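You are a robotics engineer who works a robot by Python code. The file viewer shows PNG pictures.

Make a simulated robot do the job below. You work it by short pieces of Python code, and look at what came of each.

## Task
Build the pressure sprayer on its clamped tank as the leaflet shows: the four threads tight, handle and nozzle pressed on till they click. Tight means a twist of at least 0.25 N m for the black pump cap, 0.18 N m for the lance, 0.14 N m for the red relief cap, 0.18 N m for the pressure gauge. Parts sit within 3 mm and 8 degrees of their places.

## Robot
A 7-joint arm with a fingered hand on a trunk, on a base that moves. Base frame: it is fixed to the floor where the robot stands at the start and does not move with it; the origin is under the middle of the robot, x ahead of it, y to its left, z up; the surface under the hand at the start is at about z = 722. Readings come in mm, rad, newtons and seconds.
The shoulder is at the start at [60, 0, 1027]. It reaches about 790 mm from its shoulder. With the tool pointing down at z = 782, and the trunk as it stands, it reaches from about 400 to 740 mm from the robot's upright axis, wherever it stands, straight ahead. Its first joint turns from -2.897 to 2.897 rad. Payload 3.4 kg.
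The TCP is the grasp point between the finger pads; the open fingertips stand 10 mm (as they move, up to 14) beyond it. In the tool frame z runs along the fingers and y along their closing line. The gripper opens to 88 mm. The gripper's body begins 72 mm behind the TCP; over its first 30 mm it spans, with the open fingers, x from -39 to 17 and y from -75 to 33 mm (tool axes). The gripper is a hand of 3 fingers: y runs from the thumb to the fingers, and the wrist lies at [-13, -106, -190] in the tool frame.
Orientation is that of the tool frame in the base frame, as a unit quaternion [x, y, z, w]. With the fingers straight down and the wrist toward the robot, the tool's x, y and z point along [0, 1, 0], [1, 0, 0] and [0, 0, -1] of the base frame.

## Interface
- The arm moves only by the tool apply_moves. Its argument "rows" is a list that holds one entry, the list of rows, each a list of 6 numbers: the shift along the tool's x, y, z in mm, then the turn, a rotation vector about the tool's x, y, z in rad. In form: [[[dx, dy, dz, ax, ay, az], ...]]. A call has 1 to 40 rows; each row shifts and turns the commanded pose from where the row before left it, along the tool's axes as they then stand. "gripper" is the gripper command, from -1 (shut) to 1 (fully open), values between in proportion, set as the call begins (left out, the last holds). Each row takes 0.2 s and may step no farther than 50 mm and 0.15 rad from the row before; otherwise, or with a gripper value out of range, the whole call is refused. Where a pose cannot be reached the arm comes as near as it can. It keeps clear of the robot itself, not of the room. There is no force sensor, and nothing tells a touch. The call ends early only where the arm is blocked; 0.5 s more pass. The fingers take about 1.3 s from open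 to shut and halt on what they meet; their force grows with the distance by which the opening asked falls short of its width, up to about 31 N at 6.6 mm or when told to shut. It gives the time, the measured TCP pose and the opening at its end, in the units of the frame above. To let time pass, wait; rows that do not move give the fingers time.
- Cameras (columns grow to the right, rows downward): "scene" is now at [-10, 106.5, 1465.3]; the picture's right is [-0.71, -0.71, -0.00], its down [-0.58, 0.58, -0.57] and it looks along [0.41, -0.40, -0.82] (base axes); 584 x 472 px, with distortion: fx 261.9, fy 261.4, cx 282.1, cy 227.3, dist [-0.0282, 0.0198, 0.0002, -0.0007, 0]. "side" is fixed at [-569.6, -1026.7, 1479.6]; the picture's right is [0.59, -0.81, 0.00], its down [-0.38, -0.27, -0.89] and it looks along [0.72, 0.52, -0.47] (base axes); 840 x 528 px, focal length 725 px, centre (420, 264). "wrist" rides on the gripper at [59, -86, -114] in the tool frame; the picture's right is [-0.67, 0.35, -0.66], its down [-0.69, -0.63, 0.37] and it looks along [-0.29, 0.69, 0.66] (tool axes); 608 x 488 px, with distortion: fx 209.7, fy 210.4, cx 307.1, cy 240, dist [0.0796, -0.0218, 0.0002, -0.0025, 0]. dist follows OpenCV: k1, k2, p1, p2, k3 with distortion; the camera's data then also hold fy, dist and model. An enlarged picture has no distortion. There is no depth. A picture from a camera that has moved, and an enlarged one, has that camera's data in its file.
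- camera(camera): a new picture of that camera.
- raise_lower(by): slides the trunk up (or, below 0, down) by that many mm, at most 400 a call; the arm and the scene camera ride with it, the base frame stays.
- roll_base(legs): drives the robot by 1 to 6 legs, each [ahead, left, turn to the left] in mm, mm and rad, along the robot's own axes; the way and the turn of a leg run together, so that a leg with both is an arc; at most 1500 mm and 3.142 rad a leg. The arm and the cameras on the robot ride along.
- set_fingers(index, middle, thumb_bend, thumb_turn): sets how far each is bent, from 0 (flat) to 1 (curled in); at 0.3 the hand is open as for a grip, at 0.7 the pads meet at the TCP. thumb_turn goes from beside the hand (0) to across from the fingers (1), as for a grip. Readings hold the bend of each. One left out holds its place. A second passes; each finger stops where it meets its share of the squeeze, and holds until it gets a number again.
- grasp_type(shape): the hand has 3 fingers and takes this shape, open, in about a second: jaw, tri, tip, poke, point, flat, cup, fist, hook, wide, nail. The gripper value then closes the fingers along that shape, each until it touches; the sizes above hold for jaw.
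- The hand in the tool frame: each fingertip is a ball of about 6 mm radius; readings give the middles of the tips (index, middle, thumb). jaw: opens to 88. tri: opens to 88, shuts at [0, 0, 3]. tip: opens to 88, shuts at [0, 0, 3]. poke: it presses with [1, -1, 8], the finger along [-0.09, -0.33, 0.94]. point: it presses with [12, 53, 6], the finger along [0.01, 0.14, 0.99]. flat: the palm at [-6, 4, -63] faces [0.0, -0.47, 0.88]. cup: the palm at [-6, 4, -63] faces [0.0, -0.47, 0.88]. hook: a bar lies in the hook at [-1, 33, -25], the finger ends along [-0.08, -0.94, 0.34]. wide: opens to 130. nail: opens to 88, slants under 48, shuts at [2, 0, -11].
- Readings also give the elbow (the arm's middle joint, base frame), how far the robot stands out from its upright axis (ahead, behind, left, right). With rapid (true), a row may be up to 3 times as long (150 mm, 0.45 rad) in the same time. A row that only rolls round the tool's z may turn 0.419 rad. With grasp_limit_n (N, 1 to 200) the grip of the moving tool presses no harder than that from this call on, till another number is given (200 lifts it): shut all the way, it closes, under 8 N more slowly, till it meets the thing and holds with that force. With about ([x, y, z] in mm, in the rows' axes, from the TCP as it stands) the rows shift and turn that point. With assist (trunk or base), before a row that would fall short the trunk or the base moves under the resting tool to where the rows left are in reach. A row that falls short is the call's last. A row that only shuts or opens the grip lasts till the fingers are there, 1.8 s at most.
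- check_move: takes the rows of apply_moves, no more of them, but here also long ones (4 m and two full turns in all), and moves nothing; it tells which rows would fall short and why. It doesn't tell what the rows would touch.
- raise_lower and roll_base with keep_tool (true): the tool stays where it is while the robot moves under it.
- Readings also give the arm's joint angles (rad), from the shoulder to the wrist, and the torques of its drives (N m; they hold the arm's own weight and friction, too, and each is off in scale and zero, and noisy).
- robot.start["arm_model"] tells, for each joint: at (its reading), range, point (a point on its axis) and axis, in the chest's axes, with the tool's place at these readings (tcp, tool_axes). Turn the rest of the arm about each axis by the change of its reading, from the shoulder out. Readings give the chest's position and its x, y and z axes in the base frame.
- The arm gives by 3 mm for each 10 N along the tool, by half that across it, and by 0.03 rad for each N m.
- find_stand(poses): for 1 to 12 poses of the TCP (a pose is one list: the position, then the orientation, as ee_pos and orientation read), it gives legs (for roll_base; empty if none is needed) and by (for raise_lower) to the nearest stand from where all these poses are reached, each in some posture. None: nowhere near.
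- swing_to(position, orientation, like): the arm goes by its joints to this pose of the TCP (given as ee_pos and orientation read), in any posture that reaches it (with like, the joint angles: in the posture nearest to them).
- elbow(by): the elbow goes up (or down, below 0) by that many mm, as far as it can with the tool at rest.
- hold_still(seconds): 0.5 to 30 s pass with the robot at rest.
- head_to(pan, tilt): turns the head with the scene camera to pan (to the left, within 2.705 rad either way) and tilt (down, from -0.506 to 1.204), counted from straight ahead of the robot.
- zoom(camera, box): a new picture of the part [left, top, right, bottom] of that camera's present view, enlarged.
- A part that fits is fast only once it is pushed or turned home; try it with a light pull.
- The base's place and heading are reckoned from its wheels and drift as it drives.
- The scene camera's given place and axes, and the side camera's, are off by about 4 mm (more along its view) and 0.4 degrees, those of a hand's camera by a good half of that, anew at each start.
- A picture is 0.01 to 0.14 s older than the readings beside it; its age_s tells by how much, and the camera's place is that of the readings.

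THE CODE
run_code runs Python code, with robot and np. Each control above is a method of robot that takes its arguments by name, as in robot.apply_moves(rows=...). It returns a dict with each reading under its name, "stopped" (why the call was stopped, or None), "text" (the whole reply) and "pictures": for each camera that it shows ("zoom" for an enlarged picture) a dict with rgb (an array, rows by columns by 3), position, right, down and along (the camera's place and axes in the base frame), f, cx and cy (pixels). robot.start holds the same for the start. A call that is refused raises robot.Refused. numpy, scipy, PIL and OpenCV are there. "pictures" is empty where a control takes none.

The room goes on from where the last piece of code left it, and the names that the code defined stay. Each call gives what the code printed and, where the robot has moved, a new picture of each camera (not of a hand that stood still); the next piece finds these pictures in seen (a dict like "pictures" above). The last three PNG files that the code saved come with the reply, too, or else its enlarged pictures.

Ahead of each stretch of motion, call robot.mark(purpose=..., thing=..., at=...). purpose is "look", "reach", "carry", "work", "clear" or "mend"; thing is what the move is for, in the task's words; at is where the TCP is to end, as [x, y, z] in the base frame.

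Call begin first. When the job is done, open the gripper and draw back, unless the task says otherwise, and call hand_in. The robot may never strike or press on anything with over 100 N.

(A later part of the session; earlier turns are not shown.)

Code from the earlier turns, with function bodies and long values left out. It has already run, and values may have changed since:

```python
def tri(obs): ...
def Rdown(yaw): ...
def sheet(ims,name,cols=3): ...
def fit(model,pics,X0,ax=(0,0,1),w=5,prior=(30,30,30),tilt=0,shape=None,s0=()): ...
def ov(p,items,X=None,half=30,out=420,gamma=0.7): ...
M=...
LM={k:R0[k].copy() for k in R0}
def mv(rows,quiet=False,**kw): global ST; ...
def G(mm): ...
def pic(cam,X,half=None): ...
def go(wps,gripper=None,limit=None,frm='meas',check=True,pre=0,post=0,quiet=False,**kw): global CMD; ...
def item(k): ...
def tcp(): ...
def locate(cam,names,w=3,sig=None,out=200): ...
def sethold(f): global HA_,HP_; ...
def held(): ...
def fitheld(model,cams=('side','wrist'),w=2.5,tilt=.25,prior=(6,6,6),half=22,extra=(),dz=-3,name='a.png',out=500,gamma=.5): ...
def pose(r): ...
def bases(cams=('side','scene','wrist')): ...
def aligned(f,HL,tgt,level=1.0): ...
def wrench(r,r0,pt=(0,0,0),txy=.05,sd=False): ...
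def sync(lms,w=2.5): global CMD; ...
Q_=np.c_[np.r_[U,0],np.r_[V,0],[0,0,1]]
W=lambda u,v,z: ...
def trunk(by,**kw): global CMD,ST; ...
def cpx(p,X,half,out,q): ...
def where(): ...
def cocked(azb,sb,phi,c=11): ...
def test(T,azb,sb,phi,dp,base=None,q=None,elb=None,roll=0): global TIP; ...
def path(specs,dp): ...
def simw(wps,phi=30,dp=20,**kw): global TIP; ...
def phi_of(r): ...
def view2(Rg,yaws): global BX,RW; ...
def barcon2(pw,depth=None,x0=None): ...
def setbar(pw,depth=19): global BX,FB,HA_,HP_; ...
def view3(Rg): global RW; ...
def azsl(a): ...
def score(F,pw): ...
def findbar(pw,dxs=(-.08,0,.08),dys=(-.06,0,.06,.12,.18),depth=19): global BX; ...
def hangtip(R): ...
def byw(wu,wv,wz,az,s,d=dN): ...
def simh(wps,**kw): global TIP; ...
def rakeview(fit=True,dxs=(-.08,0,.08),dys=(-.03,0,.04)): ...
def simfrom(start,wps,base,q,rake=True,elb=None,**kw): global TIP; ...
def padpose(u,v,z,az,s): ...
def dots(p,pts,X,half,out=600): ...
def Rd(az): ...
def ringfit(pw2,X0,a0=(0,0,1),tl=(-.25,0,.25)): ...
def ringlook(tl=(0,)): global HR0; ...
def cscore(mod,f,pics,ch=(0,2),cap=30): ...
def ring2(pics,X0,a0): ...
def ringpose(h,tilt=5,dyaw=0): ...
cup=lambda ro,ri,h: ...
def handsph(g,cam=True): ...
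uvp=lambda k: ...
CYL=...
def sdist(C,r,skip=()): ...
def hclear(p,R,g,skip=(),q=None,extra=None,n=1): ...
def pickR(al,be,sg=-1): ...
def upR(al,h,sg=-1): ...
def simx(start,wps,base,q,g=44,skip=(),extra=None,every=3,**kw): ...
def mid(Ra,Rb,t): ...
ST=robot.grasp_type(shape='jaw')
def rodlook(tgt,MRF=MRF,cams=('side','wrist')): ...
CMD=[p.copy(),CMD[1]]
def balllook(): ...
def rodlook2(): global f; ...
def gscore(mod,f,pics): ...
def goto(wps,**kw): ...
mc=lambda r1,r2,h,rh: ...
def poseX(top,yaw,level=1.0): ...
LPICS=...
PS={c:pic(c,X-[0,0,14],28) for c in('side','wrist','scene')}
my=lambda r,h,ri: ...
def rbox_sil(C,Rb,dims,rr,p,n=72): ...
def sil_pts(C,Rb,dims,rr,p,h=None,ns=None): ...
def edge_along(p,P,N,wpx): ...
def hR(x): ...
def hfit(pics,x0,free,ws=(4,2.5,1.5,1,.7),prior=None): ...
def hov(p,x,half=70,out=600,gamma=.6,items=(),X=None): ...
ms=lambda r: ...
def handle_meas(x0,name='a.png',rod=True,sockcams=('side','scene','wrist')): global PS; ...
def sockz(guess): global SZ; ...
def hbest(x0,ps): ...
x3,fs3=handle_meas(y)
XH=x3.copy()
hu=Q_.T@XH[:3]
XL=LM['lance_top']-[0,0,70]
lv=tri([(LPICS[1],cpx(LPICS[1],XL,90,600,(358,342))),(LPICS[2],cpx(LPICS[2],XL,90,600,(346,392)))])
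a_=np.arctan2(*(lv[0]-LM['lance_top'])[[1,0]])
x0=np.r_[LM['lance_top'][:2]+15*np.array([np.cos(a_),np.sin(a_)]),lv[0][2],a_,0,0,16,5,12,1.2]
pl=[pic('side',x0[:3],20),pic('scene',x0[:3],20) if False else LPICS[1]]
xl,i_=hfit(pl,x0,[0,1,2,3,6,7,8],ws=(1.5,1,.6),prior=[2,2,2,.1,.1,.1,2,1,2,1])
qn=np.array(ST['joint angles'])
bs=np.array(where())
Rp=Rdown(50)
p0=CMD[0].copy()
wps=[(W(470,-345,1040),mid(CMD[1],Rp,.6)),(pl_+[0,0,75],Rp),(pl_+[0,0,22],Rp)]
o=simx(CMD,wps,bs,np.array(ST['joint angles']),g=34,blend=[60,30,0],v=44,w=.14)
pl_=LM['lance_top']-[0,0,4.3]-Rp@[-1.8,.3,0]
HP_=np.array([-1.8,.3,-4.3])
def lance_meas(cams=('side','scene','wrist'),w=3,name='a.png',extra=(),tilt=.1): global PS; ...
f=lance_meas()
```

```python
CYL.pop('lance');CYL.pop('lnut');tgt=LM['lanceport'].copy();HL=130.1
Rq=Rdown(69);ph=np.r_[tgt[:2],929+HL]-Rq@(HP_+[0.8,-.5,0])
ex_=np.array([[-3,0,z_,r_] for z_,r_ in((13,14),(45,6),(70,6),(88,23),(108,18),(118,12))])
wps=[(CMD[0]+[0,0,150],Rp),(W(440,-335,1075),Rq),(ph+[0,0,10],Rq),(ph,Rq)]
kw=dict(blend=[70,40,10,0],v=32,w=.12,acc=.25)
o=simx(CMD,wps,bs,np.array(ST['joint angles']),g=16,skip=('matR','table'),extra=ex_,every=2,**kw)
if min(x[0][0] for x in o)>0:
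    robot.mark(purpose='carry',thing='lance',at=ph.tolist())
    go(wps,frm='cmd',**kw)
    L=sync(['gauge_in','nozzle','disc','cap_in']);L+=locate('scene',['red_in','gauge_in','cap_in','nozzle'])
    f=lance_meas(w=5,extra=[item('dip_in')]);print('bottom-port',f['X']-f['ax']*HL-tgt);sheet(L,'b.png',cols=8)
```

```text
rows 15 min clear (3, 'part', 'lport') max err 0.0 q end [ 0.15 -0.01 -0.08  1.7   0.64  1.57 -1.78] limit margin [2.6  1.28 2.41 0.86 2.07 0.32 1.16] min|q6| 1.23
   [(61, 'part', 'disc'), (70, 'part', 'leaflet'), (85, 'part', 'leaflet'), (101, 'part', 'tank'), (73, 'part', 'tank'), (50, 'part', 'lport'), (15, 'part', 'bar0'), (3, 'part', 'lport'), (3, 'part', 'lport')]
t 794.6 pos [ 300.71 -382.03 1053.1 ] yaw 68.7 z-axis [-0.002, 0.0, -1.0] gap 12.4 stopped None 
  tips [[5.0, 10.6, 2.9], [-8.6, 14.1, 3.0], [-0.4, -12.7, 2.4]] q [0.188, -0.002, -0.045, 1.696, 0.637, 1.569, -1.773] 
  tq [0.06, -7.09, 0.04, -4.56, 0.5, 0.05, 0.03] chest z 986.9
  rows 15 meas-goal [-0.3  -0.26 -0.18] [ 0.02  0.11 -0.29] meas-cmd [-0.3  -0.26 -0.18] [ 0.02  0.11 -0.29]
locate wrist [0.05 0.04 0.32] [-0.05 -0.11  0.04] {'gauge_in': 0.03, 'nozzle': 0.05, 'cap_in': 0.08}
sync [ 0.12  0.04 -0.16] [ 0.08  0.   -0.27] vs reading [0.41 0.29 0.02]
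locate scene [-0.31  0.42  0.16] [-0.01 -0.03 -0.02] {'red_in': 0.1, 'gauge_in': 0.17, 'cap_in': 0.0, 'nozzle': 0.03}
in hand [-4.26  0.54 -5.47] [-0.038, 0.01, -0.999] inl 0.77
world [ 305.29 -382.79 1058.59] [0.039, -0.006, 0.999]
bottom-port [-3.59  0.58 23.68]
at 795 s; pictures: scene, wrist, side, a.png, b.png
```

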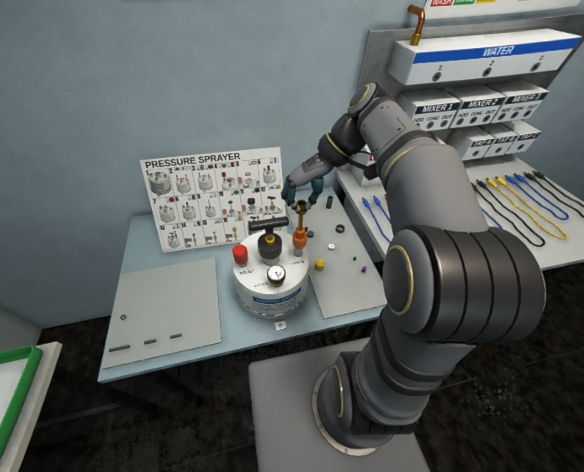

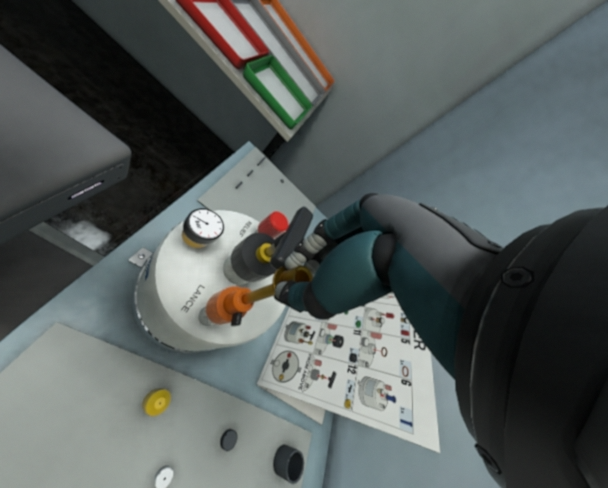

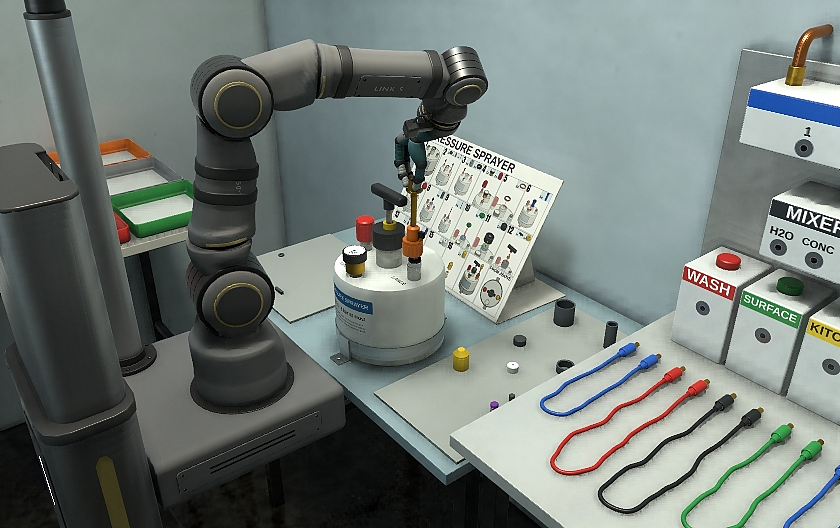

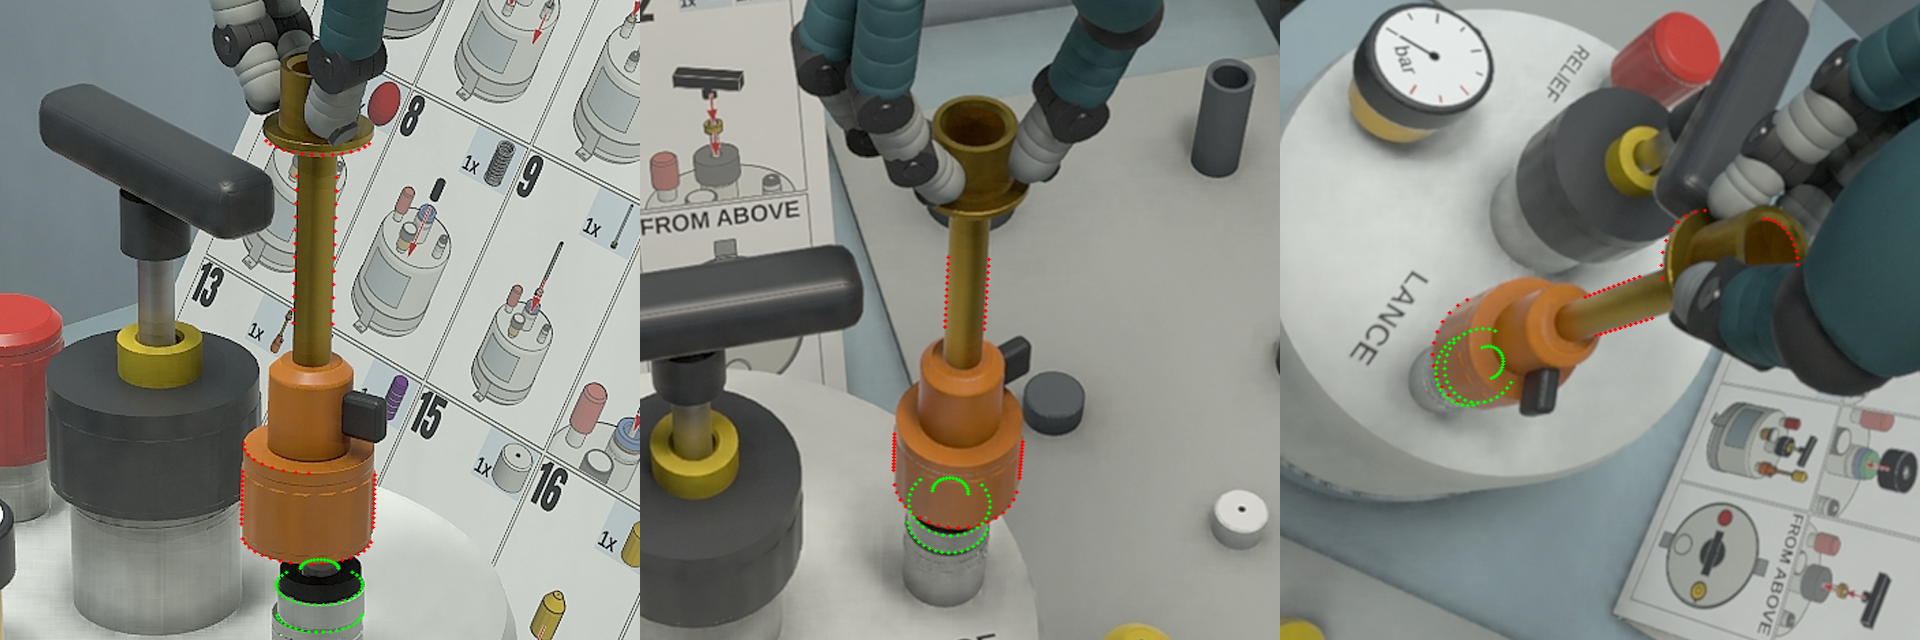

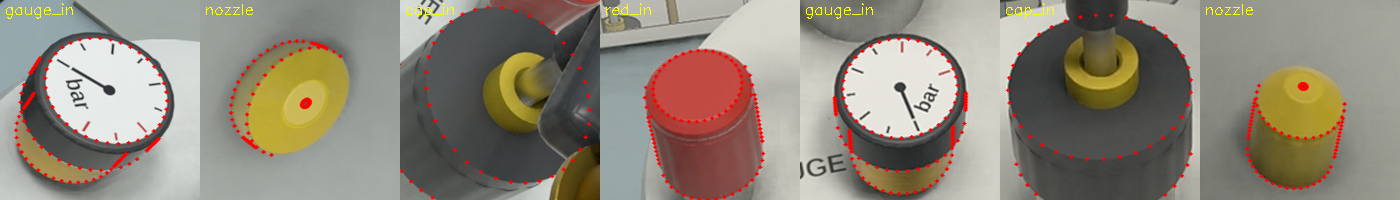

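```python
M['lnut2']={'side':[('c',17,0,(-80,80)),('s',17.1,3,18),('c',17,25.7,(-90,-20))],'scene':[('c',17,0,(-80,80)),('s',17.1,3,18),('c',17,25.7,(-110,110))],'wrist':[('c',17,0,(-85,-30)),('c',17,25.7,(-140,30))]}
M['ltop2']={'side':[('c',13.7,-19,(-70,70)),('s',4.9,-30,-45)],'scene':[('c',7.2,-1.5,'f'),('c',10,0,(100,260)),('c',13.7,-19,(-50,50))],'wrist':[('c',7.2,-1.5,(150,260)),('c',13.7,-19,(-100,-10))]}
def lance2(f0,cams=('side','scene','wrist'),name='a.png',extra=(),tcams=None):
    b0=f0['X']-f0['ax']*HL;tcams=tcams or cams
    pb=[pic(c,b0+[0,0,10],30) for c in cams];pt=[pic(c,f0['X']-[0,0,15],30) for c in tcams]
    fb=fit(M['lnut2'],pb,b0,f0['ax'],w=2.5,prior=(3,3,3));ft=fit(M['ltop2'],pt,f0['X'],f0['ax'],w=2,prior=(3,3,3))
    a=(ft['X']-fb['X']);L_=np.linalg.norm(a);a/=L_
    print('bottom-port',fb['X']-tgt,'top-port',ft['X']-tgt,'axis',a.round(3).tolist(),'len %.1f'%L_,'inl %.2f %.2f'%(fb['inl'],ft['inl']))
    sheet([ov(p_,[fb]+list(extra),fb['X']+[0,0,10],36,420,.7) for p_ in pb]+[ov(p_,[ft],ft['X']-[0,0,12],36,420,.6) for p_ in pt],name,cols=len(cams))
    f=dict(X=fb['X']+a*HL,ax=a,inl=fb['inl'],model=M['lfull']);sethold(f);return f
f=lance2(f)
```

```text
bottom-port [-3.44  0.51 23.55] top-port [  1.9    0.02 153.11] axis [0.041, -0.004, 0.999] len 129.7 inl 0.88 0.73
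in hand [-4.54  0.88 -5.33] [-0.039, 0.013, -0.999] inl 0.88
at 795 s; pictures: a.png
```

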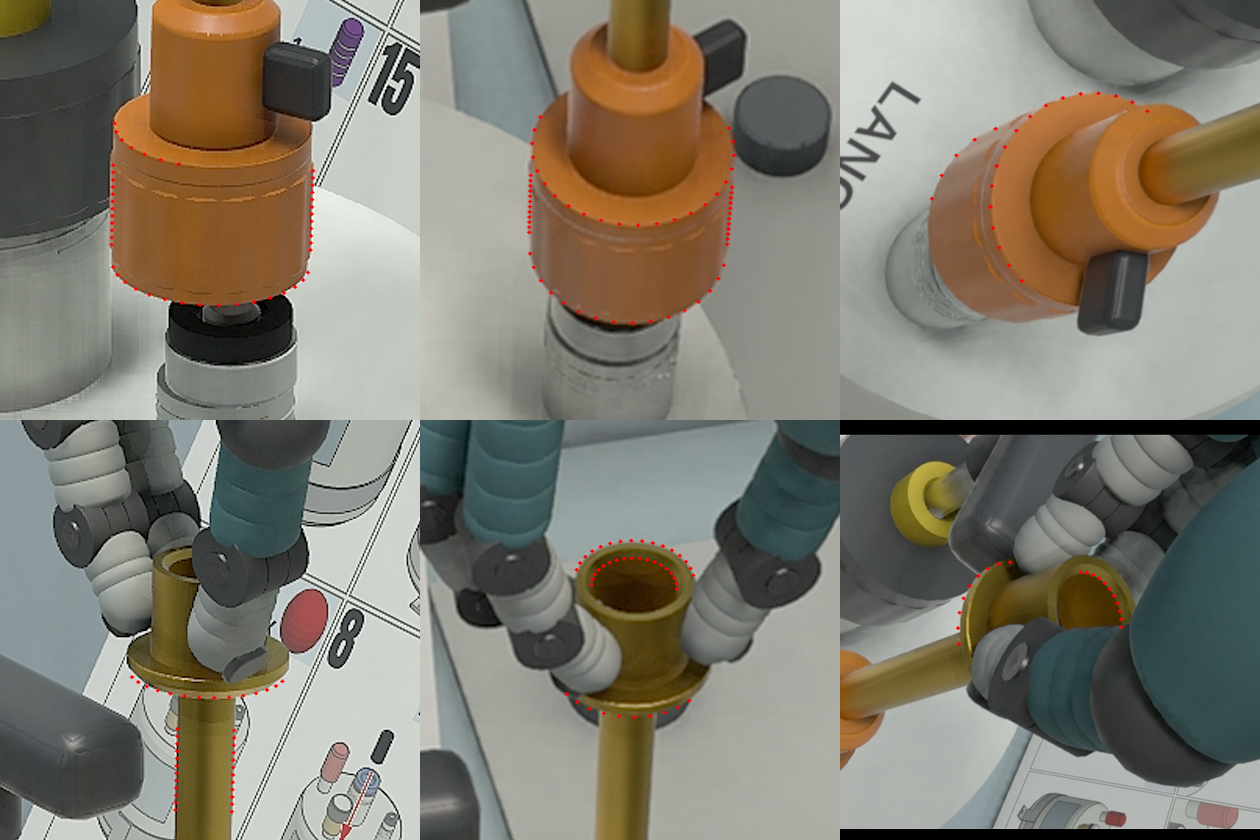

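```python
pa,Ra=aligned(f,HL,tgt+[.2,-.2,16.5],1.0)
robot.mark(purpose='carry',thing='lance',at=pa.tolist())
go([(pa,Ra)],frm='cmd',v=4,w=.02)
L=sync(['gauge_in','nozzle','disc','cap_in']);L+=locate('scene',['red_in','gauge_in','cap_in','nozzle'])
X,a=held();f=lance2(dict(X=X,ax=a))
```

```text
t 796.1 pos [ 298.51 -381.82 1045.8 ] yaw 68.7 z-axis [0.036, -0.003, -0.999] gap 14.2 stopped None 
  tips [[4.1, 10.0, 1.9], [-8.7, 13.5, 2.3], [1.6, -11.2, 1.9]] q [0.192, -0.031, -0.051, 1.756, 0.651, 1.525, -1.82] 
  tq [0.09, -6.4, 0.01, -4.78, 0.5, 0.14, 0.08] chest z 986.9
  rows 5 meas-goal [-1.12  0.16 -0.2 ] [ 0.07  0.29 -0.29] meas-cmd [-1.12  0.16 -0.2 ] [ 0.07  0.29 -0.29]
locate wrist [0.14 0.22 0.45] [-0.   -0.19  0.06] {'gauge_in': 0.05, 'nozzle': 0.04, 'cap_in': 0.04}
sync [-0.28  0.3  -0.13] [ 0.12  0.09 -0.32] vs reading [0.84 0.14 0.07]
locate scene [-0.37  0.19 -0.09] [ 0.   -0.04 -0.05] {'red_in': 0.07, 'gauge_in': 0.19, 'cap_in': 0.06, 'nozzle': 0.03}
bottom-port [-0.33  2.79 16.49] top-port [ -1.08   0.21 147.01] axis [-0.006, -0.02, 1.0] len 130.6 inl 0.77 0.75
in hand [-3.55  0.63 -5.46] [-0.039, -0.008, -0.999] inl 0.77
at 796 s; pictures: scene, wrist, side, a.png
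```

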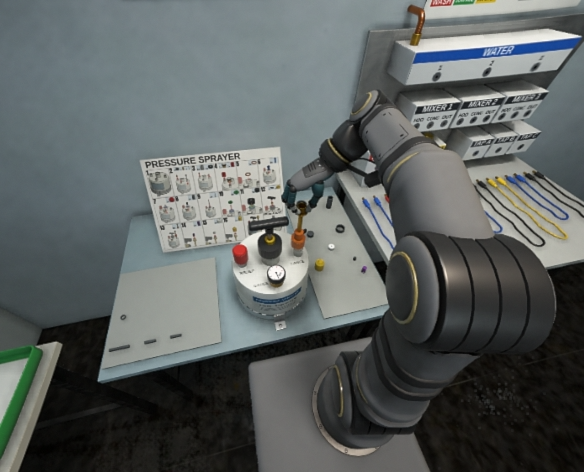

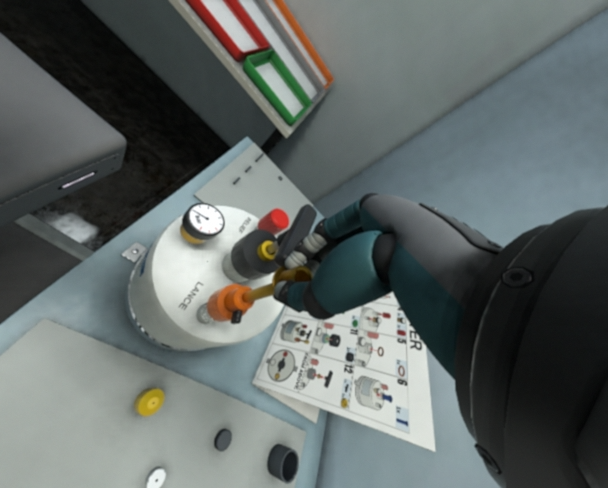

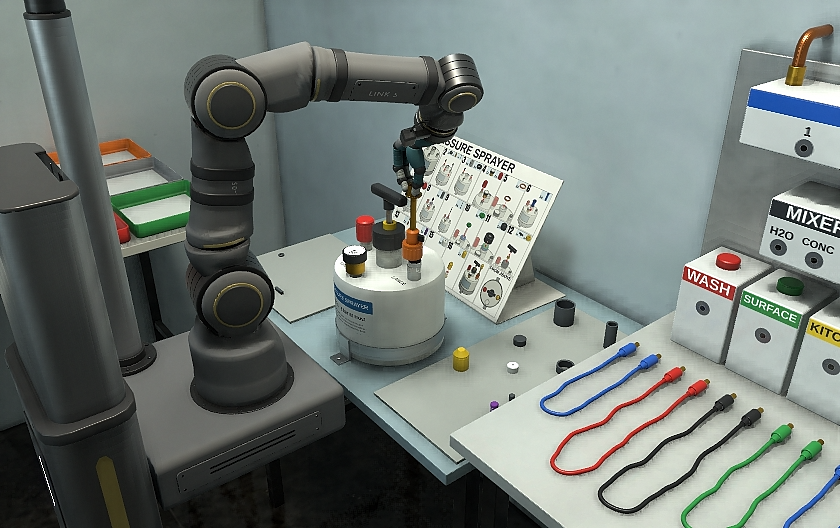

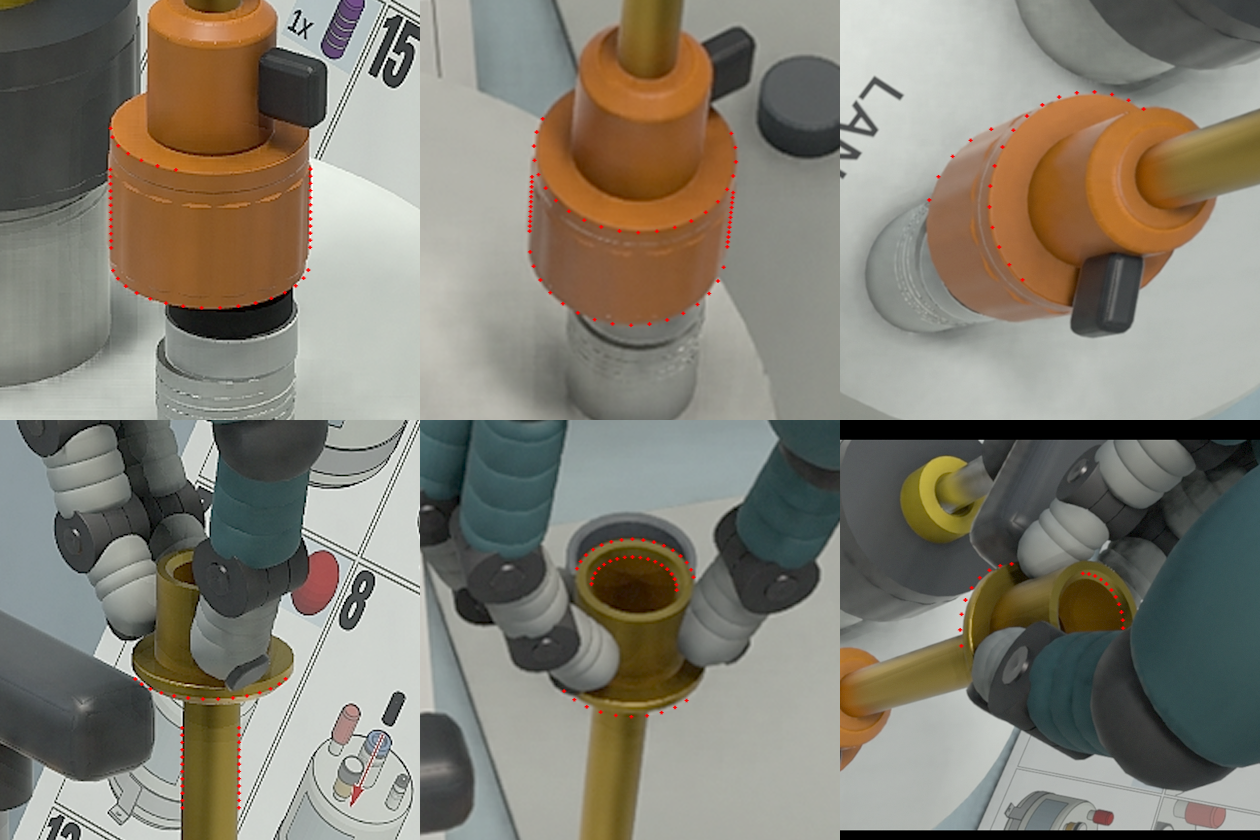

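```python
for k in range(2):
    ST=robot.hold_still(seconds=.5) if k else ST
    print(ST['time'],ST['fingertips']);f=lance2(f)
```

```text
796.1 [[4.1, 10.0, 1.9], [-8.7, 13.5, 2.3], [1.6, -11.2, 1.9]]
bottom-port [-0.15  3.03 16.57] top-port [ -0.8   -0.06 146.84] axis [-0.005, -0.024, 1.0] len 130.3 inl 0.79 0.70
in hand [-3.92  0.48 -5.52] [-0.041, -0.011, -0.999] inl 0.79
796.6 [[4.1, 10.0, 1.9], [-8.7, 13.5, 2.3], [0.8, -10.6, 2.6]]
bottom-port [ 0.16  1.11 16.55] top-port [  0.33  -0.04 146.28] axis [0.001, -0.009, 1.0] len 129.7 inl 0.79 0.89
in hand [-4.96  0.9  -5.5 ] [-0.042, 0.005, -0.999] inl 0.79
at 797 s; pictures: scene, wrist, side, a.png
```

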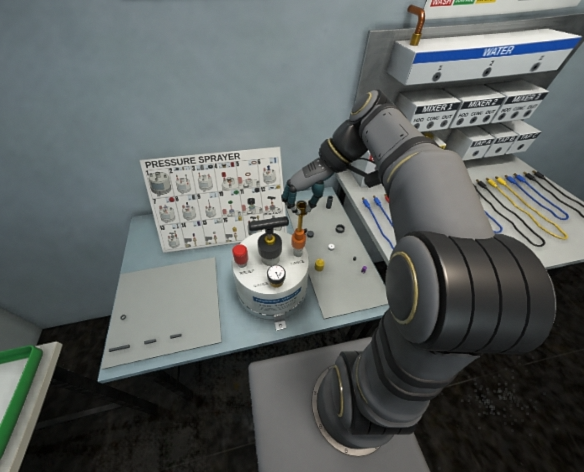

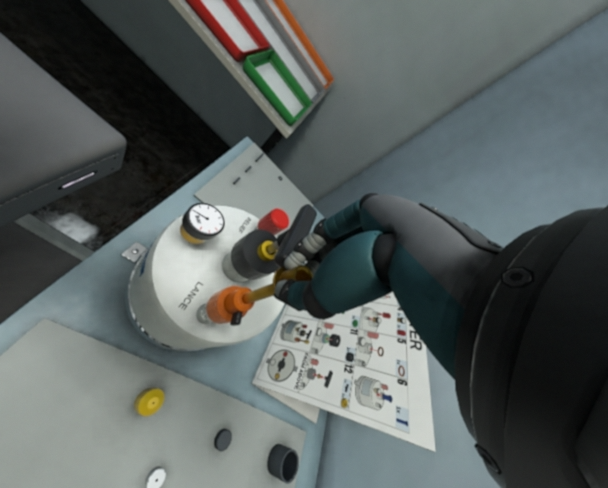

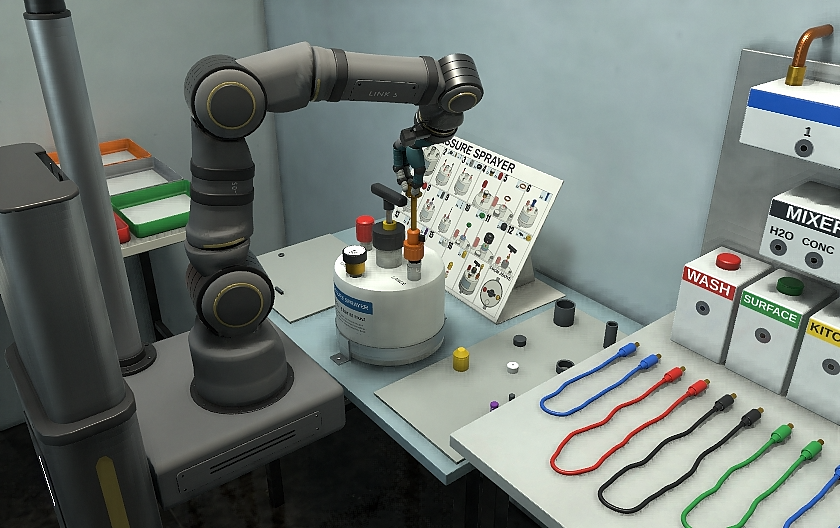

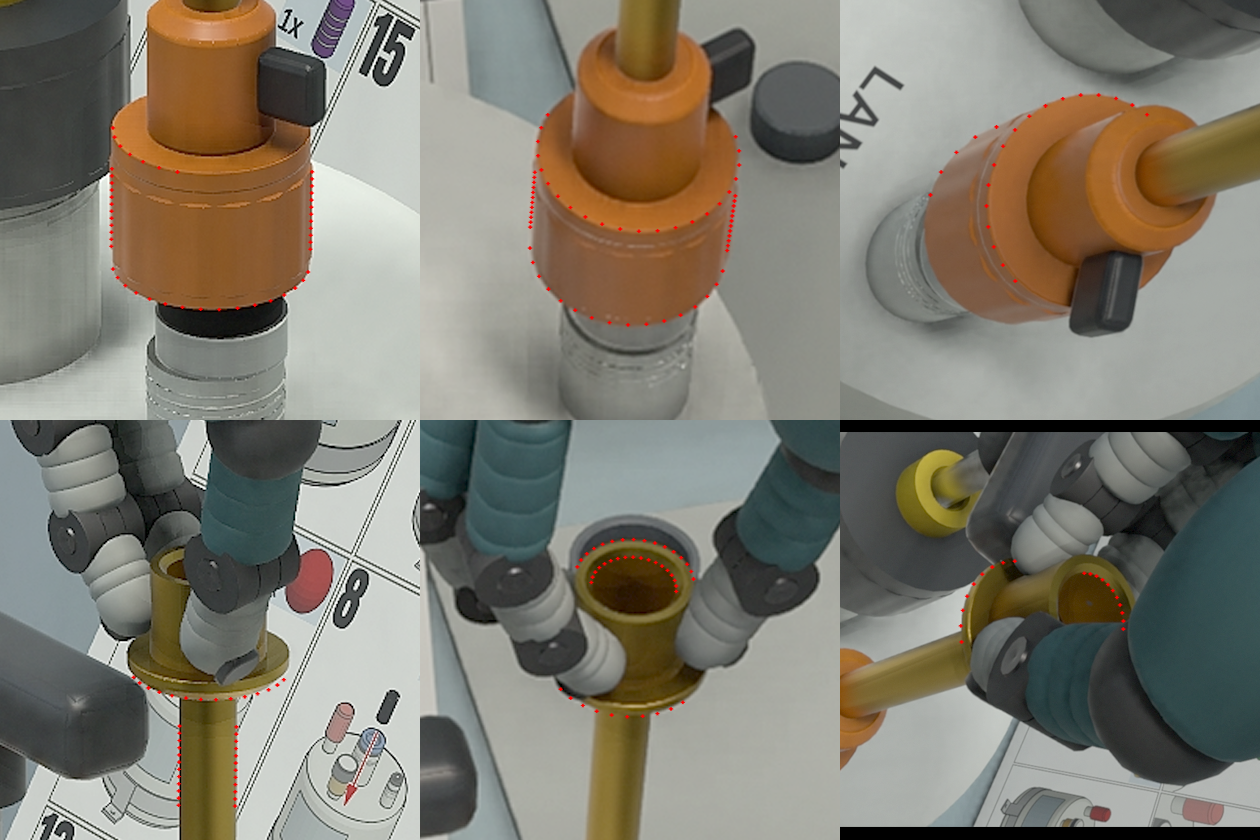

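```python
r_free=dict(ST);p0=CMD[0].copy();d=np.array([.2,-1.5,0])
go([(p0+d-[0,0,2],CMD[1]),(p0+d-[0,0,13],CMD[1])],frm='cmd',v=3.5,blend=[1,0]);print(wrench(ST,r_free))
bases();locate('wrist',['gauge_in','nozzle','cap_in'],w=2.5);locate('scene',['red_in','gauge_in','cap_in','nozzle'])
f=lance2(dict(X=np.r_[tgt[:2],f['X'][2]-13],ax=np.array([0,0,1.])));print('tcp-cmd',tcp()[0]-CMD[0])
```

```text
t 798.1 pos [ 300.41 -382.03 1034.3 ] yaw 68.7 z-axis [0.036, -0.003, -0.999] gap 13.5 stopped None 
  tips [[4.1, 10.0, 1.9], [-8.7, 13.5, 2.3], [0.8, -10.6, 2.6]] q [0.194, -0.024, -0.052, 1.785, 0.653, 1.497, -1.847] 
  tq [-0.15, -6.12, 0.13, -4.57, 0.51, 0.06, 0.03] chest z 986.9
  rows 6 meas-goal [0.86 1.15 1.43] [ 0.07  0.29 -0.29] meas-cmd [0.86 1.15 1.43] [ 0.07  0.29 -0.29]
[-0.63 -0.4   1.16  0.    0.   -0.03]
locate wrist [-0.5   0.57 -0.01] [0.01 0.03 0.12] {'gauge_in': 0.11, 'nozzle': 0.05, 'cap_in': 0.08}
locate scene [-0.27  0.42  0.18] [-0.01 -0.03 -0.02] {'red_in': 0.11, 'gauge_in': 0.16, 'cap_in': 0.03, 'nozzle': 0.03}
bottom-port [-0.34 -0.17  4.84] top-port [  0.01  -1.04 134.84] axis [0.003, -0.007, 1.0] len 130.0 inl 0.84 0.75
in hand [-3.83  0.35 -5.98] [-0.041, 0.004, -0.999] inl 0.84
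tcp-cmd [0.73 0.58 0.87]
at 798 s; pictures: scene, wrist, side, a.png
```

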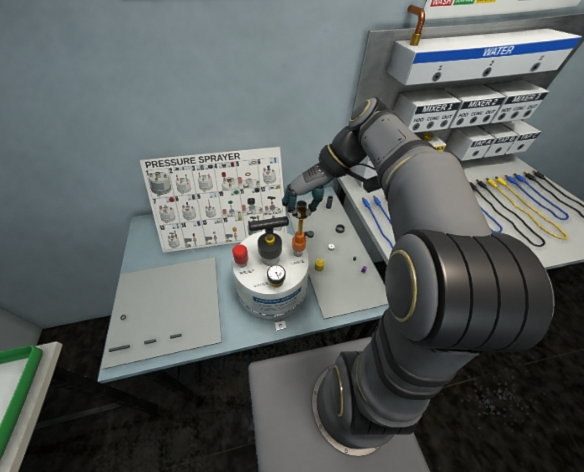

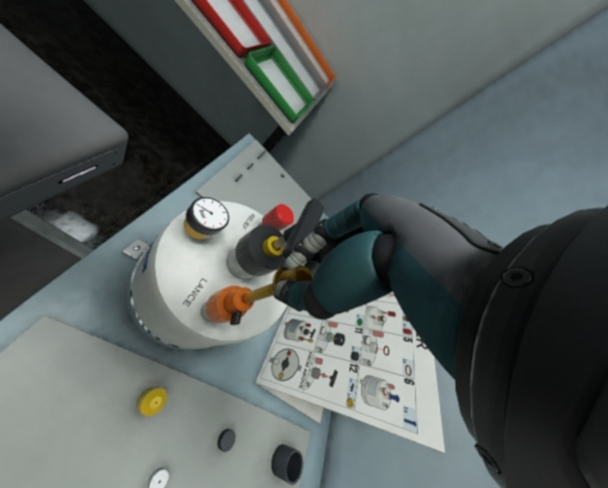

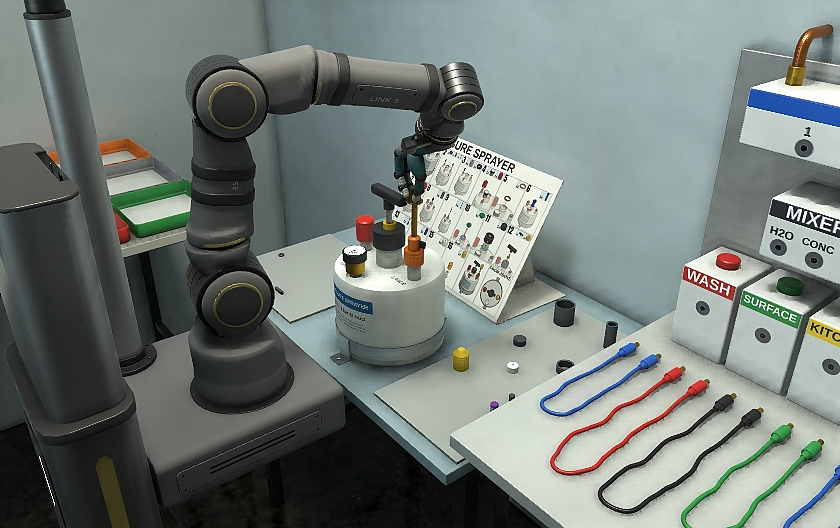

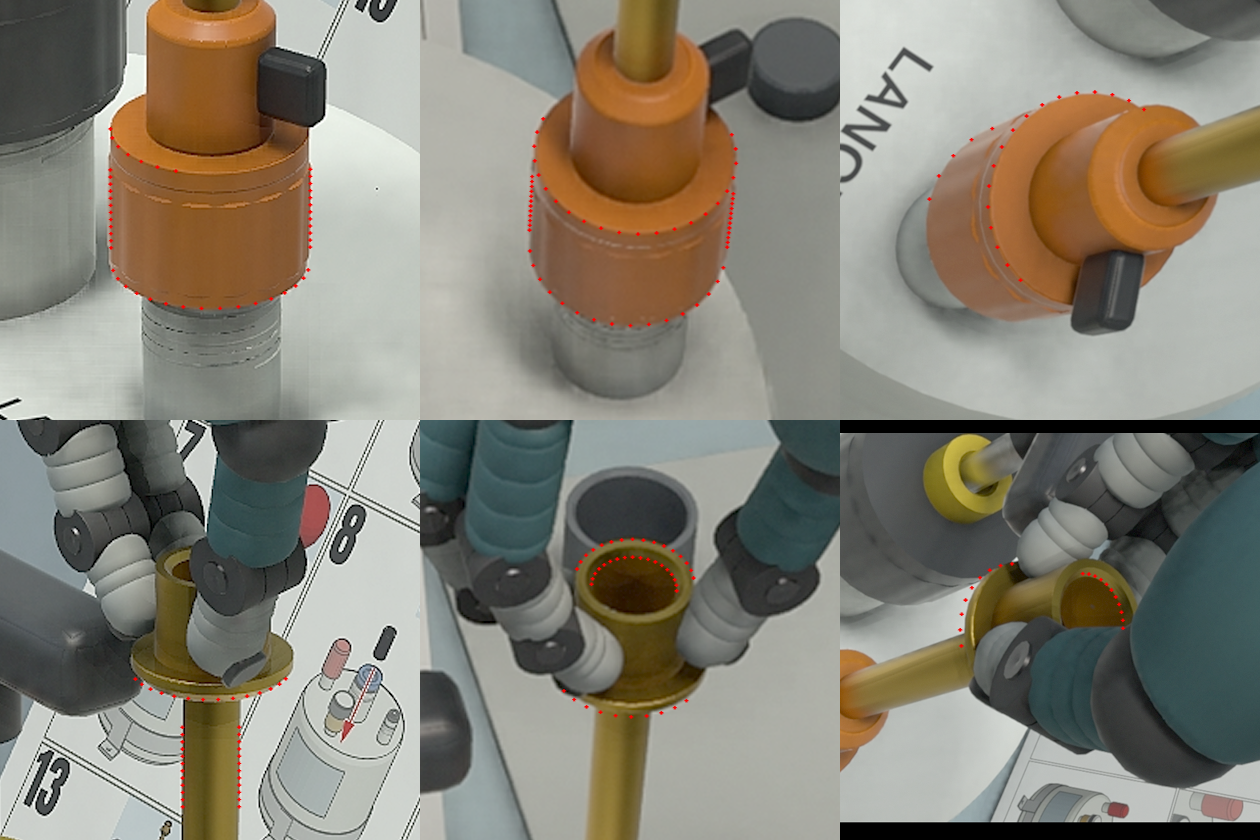

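```python
robot.mark(purpose='work',thing='lance',at=(CMD[0]-[0,0,3]).tolist())
go([(CMD[0]+[0,.7,-2.6],CMD[1])],frm='cmd',v=2.5);print(wrench(ST,r_free))
bases();locate('wrist',['gauge_in','nozzle','cap_in'],w=2.5);locate('scene',['red_in','gauge_in','cap_in','nozzle'])
f=lance2(dict(X=np.r_[tgt[:2],f['X'][2]-1.3],ax=np.array([0,0,1.])));print('tcp-cmd',tcp()[0]-CMD[0])
```

```text
t 799.0 pos [ 299.51 -382.82 1031.2 ] yaw 68.7 z-axis [0.036, -0.003, -0.999] gap 13.5 stopped None 
  tips [[4.1, 10.0, 1.9], [-8.7, 13.5, 2.3], [0.8, -10.6, 2.6]] q [0.194, -0.026, -0.052, 1.798, 0.653, 1.489, -1.85] 
  tq [0.1, -6.54, 0.0, -4.61, 0.5, 0.11, 0.06] chest z 986.9
  rows 3 meas-goal [-0.05 -0.35  0.93] [ 0.07  0.29 -0.29] meas-cmd [-0.05 -0.35  0.93] [ 0.07  0.29 -0.29]
[-0.14 -0.14  0.51 -0.    0.01  0.  ]
locate wrist [-0.05 -0.07  0.37] [-0.08 -0.05  0.09] {'gauge_in': 0.04, 'nozzle': 0.07, 'cap_in': 0.15}
locate scene [-0.36  0.2  -0.1 ] [-0.   -0.04 -0.06] {'red_in': 0.08, 'gauge_in': 0.2, 'cap_in': 0.06, 'nozzle': 0.03}
bottom-port [-0.41 -0.09  1.65] top-port [  0.06  -0.27 132.29] axis [0.004, -0.001, 1.0] len 130.6 inl 0.85 0.72
in hand [-4.19  1.08 -5.39] [-0.04, 0.012, -0.999] inl 0.85
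tcp-cmd [0.16 0.11 0.84]
at 799 s; pictures: scene, wrist, side, a.png
```

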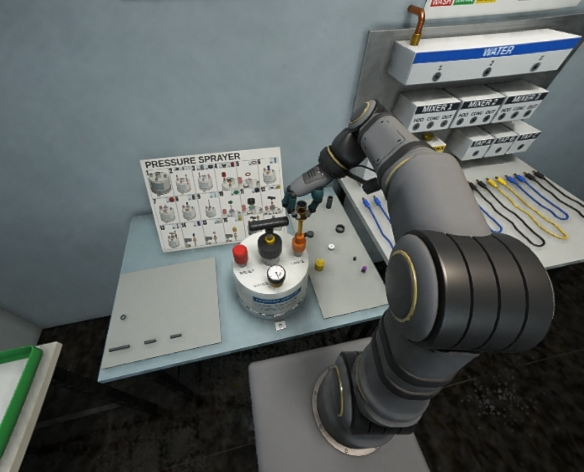

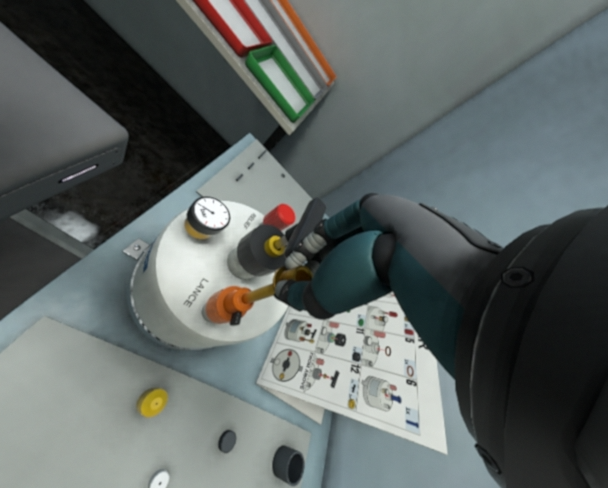

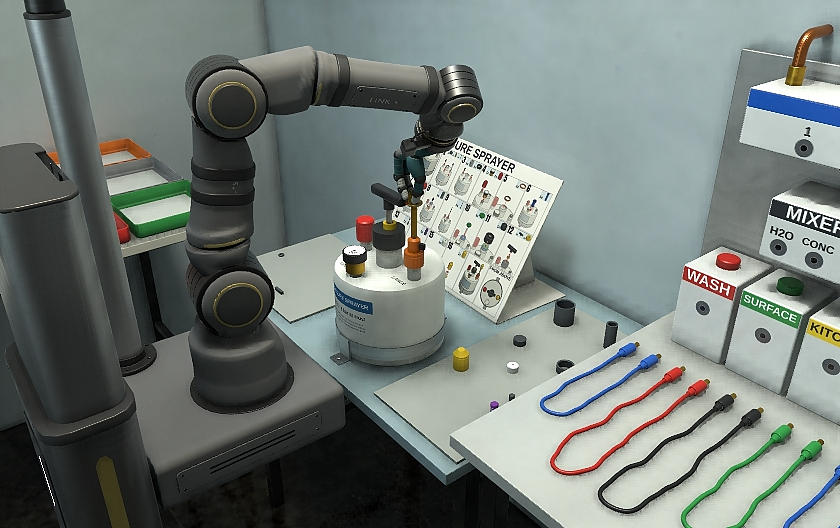

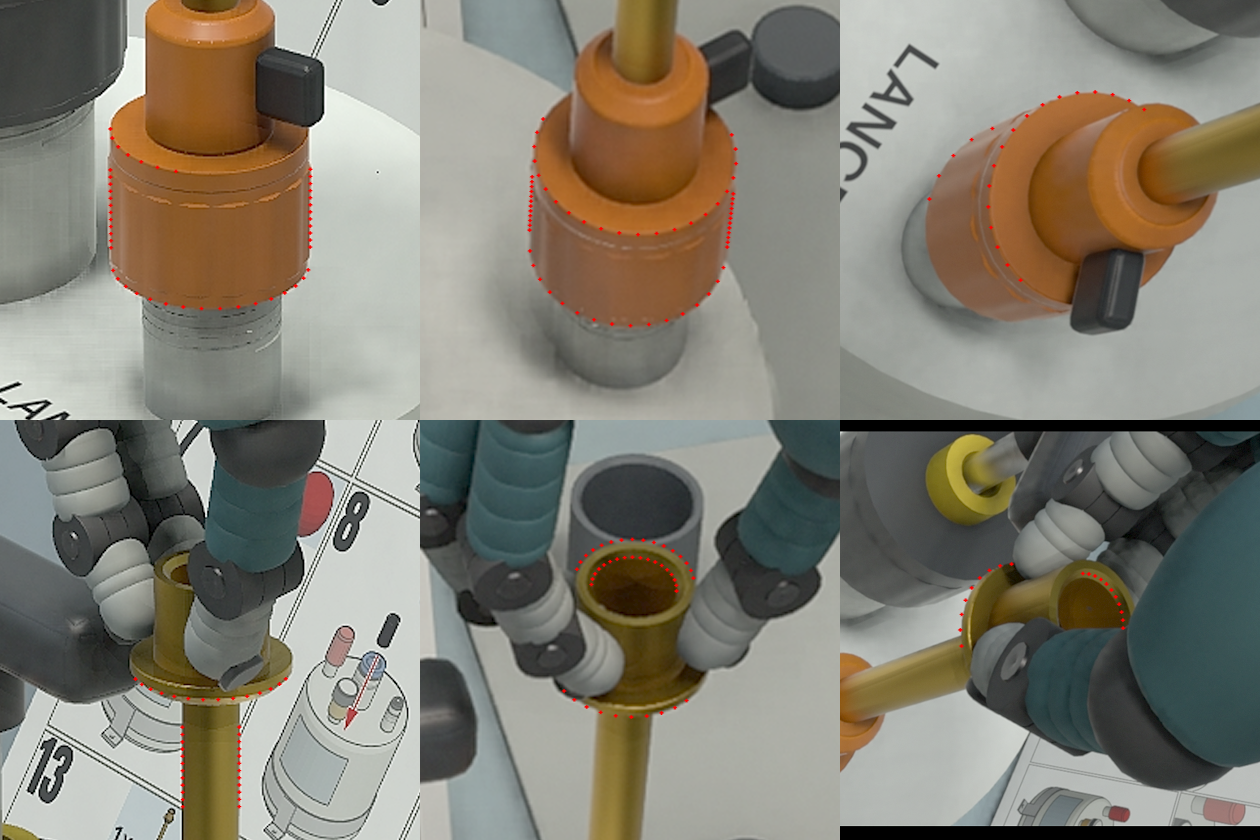

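```python
def nutz(guess,half=36):
    global NZ
    bases(('side',));p_=pic('side',guess+[0,0,10],30);g=fit(M['lnut2']['side'],[p_],guess,w=2.5,prior=(.4,.4,4));NZ=g['X'];print('nut bottom-port',NZ-tgt,'inl %.2f'%g['inl']);return ov(p_,g,g['X']+[0,0,14],half,300,.7)
NZ=f['X']-f['ax']*HL;ims=[]
for st in(3.5,2.2,2,2):
    go([(CMD[0]+[0,0,-st],CMD[1])],frm='cmd',v=3,quiet=True);w_=wrench(ST,r_free);print(w_,pose(ST)[0]-CMD[0]);ims.append(nutz(NZ-[0,0,max(0,st-w_[2]*.45)]))
    if w_[2]>3.3:break
bases();locate('wrist',['gauge_in','nozzle','cap_in'],w=2.5);locate('scene',['red_in','gauge_in','cap_in','nozzle'])
f=lance2(dict(X=NZ+[0,0,HL],ax=np.array([0,0,1.])));print('tcp-cmd',tcp()[0]-CMD[0])
```

```text
[ 0.12 -0.06 -0.04  0.   -0.    0.01] [-0.85 -0.54  0.73]
nut bottom-port [-0.38 -0.97 -1.32] inl 0.94
[-1.67  0.68  1.77  0.    0.   -0.  ] [-0.94  0.66  1.73]
nut bottom-port [-0.41 -0.68 -2.65] inl 0.89
[-1.17  1.26  5.48 -0.01  0.   -0.02] [-0.94  0.46  3.23]
nut bottom-port [-0.41 -0.67 -2.69] inl 0.91
locate wrist [0.   0.19 0.34] [ 0.01 -0.02 -0.11] {'gauge_in': 0.05, 'nozzle': 0.07, 'cap_in': 0.04}
locate scene [-0.43  0.17 -0.05] [-0.   -0.04 -0.04] {'red_in': 0.1, 'gauge_in': 0.22, 'cap_in': 0.09, 'nozzle': 0.03}
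bottom-port [-0.03 -0.3  -3.02] top-port [ -0.16  -0.2  126.99] axis [-0.001, 0.001, 1.0] len 130.0 inl 0.92 0.73
in hand [-4.94  1.04 -6.27] [-0.038, 0.013, -0.999] inl 0.92
tcp-cmd [-0.67  0.49  2.96]
at 802 s; pictures: scene, wrist, side, a.png
```

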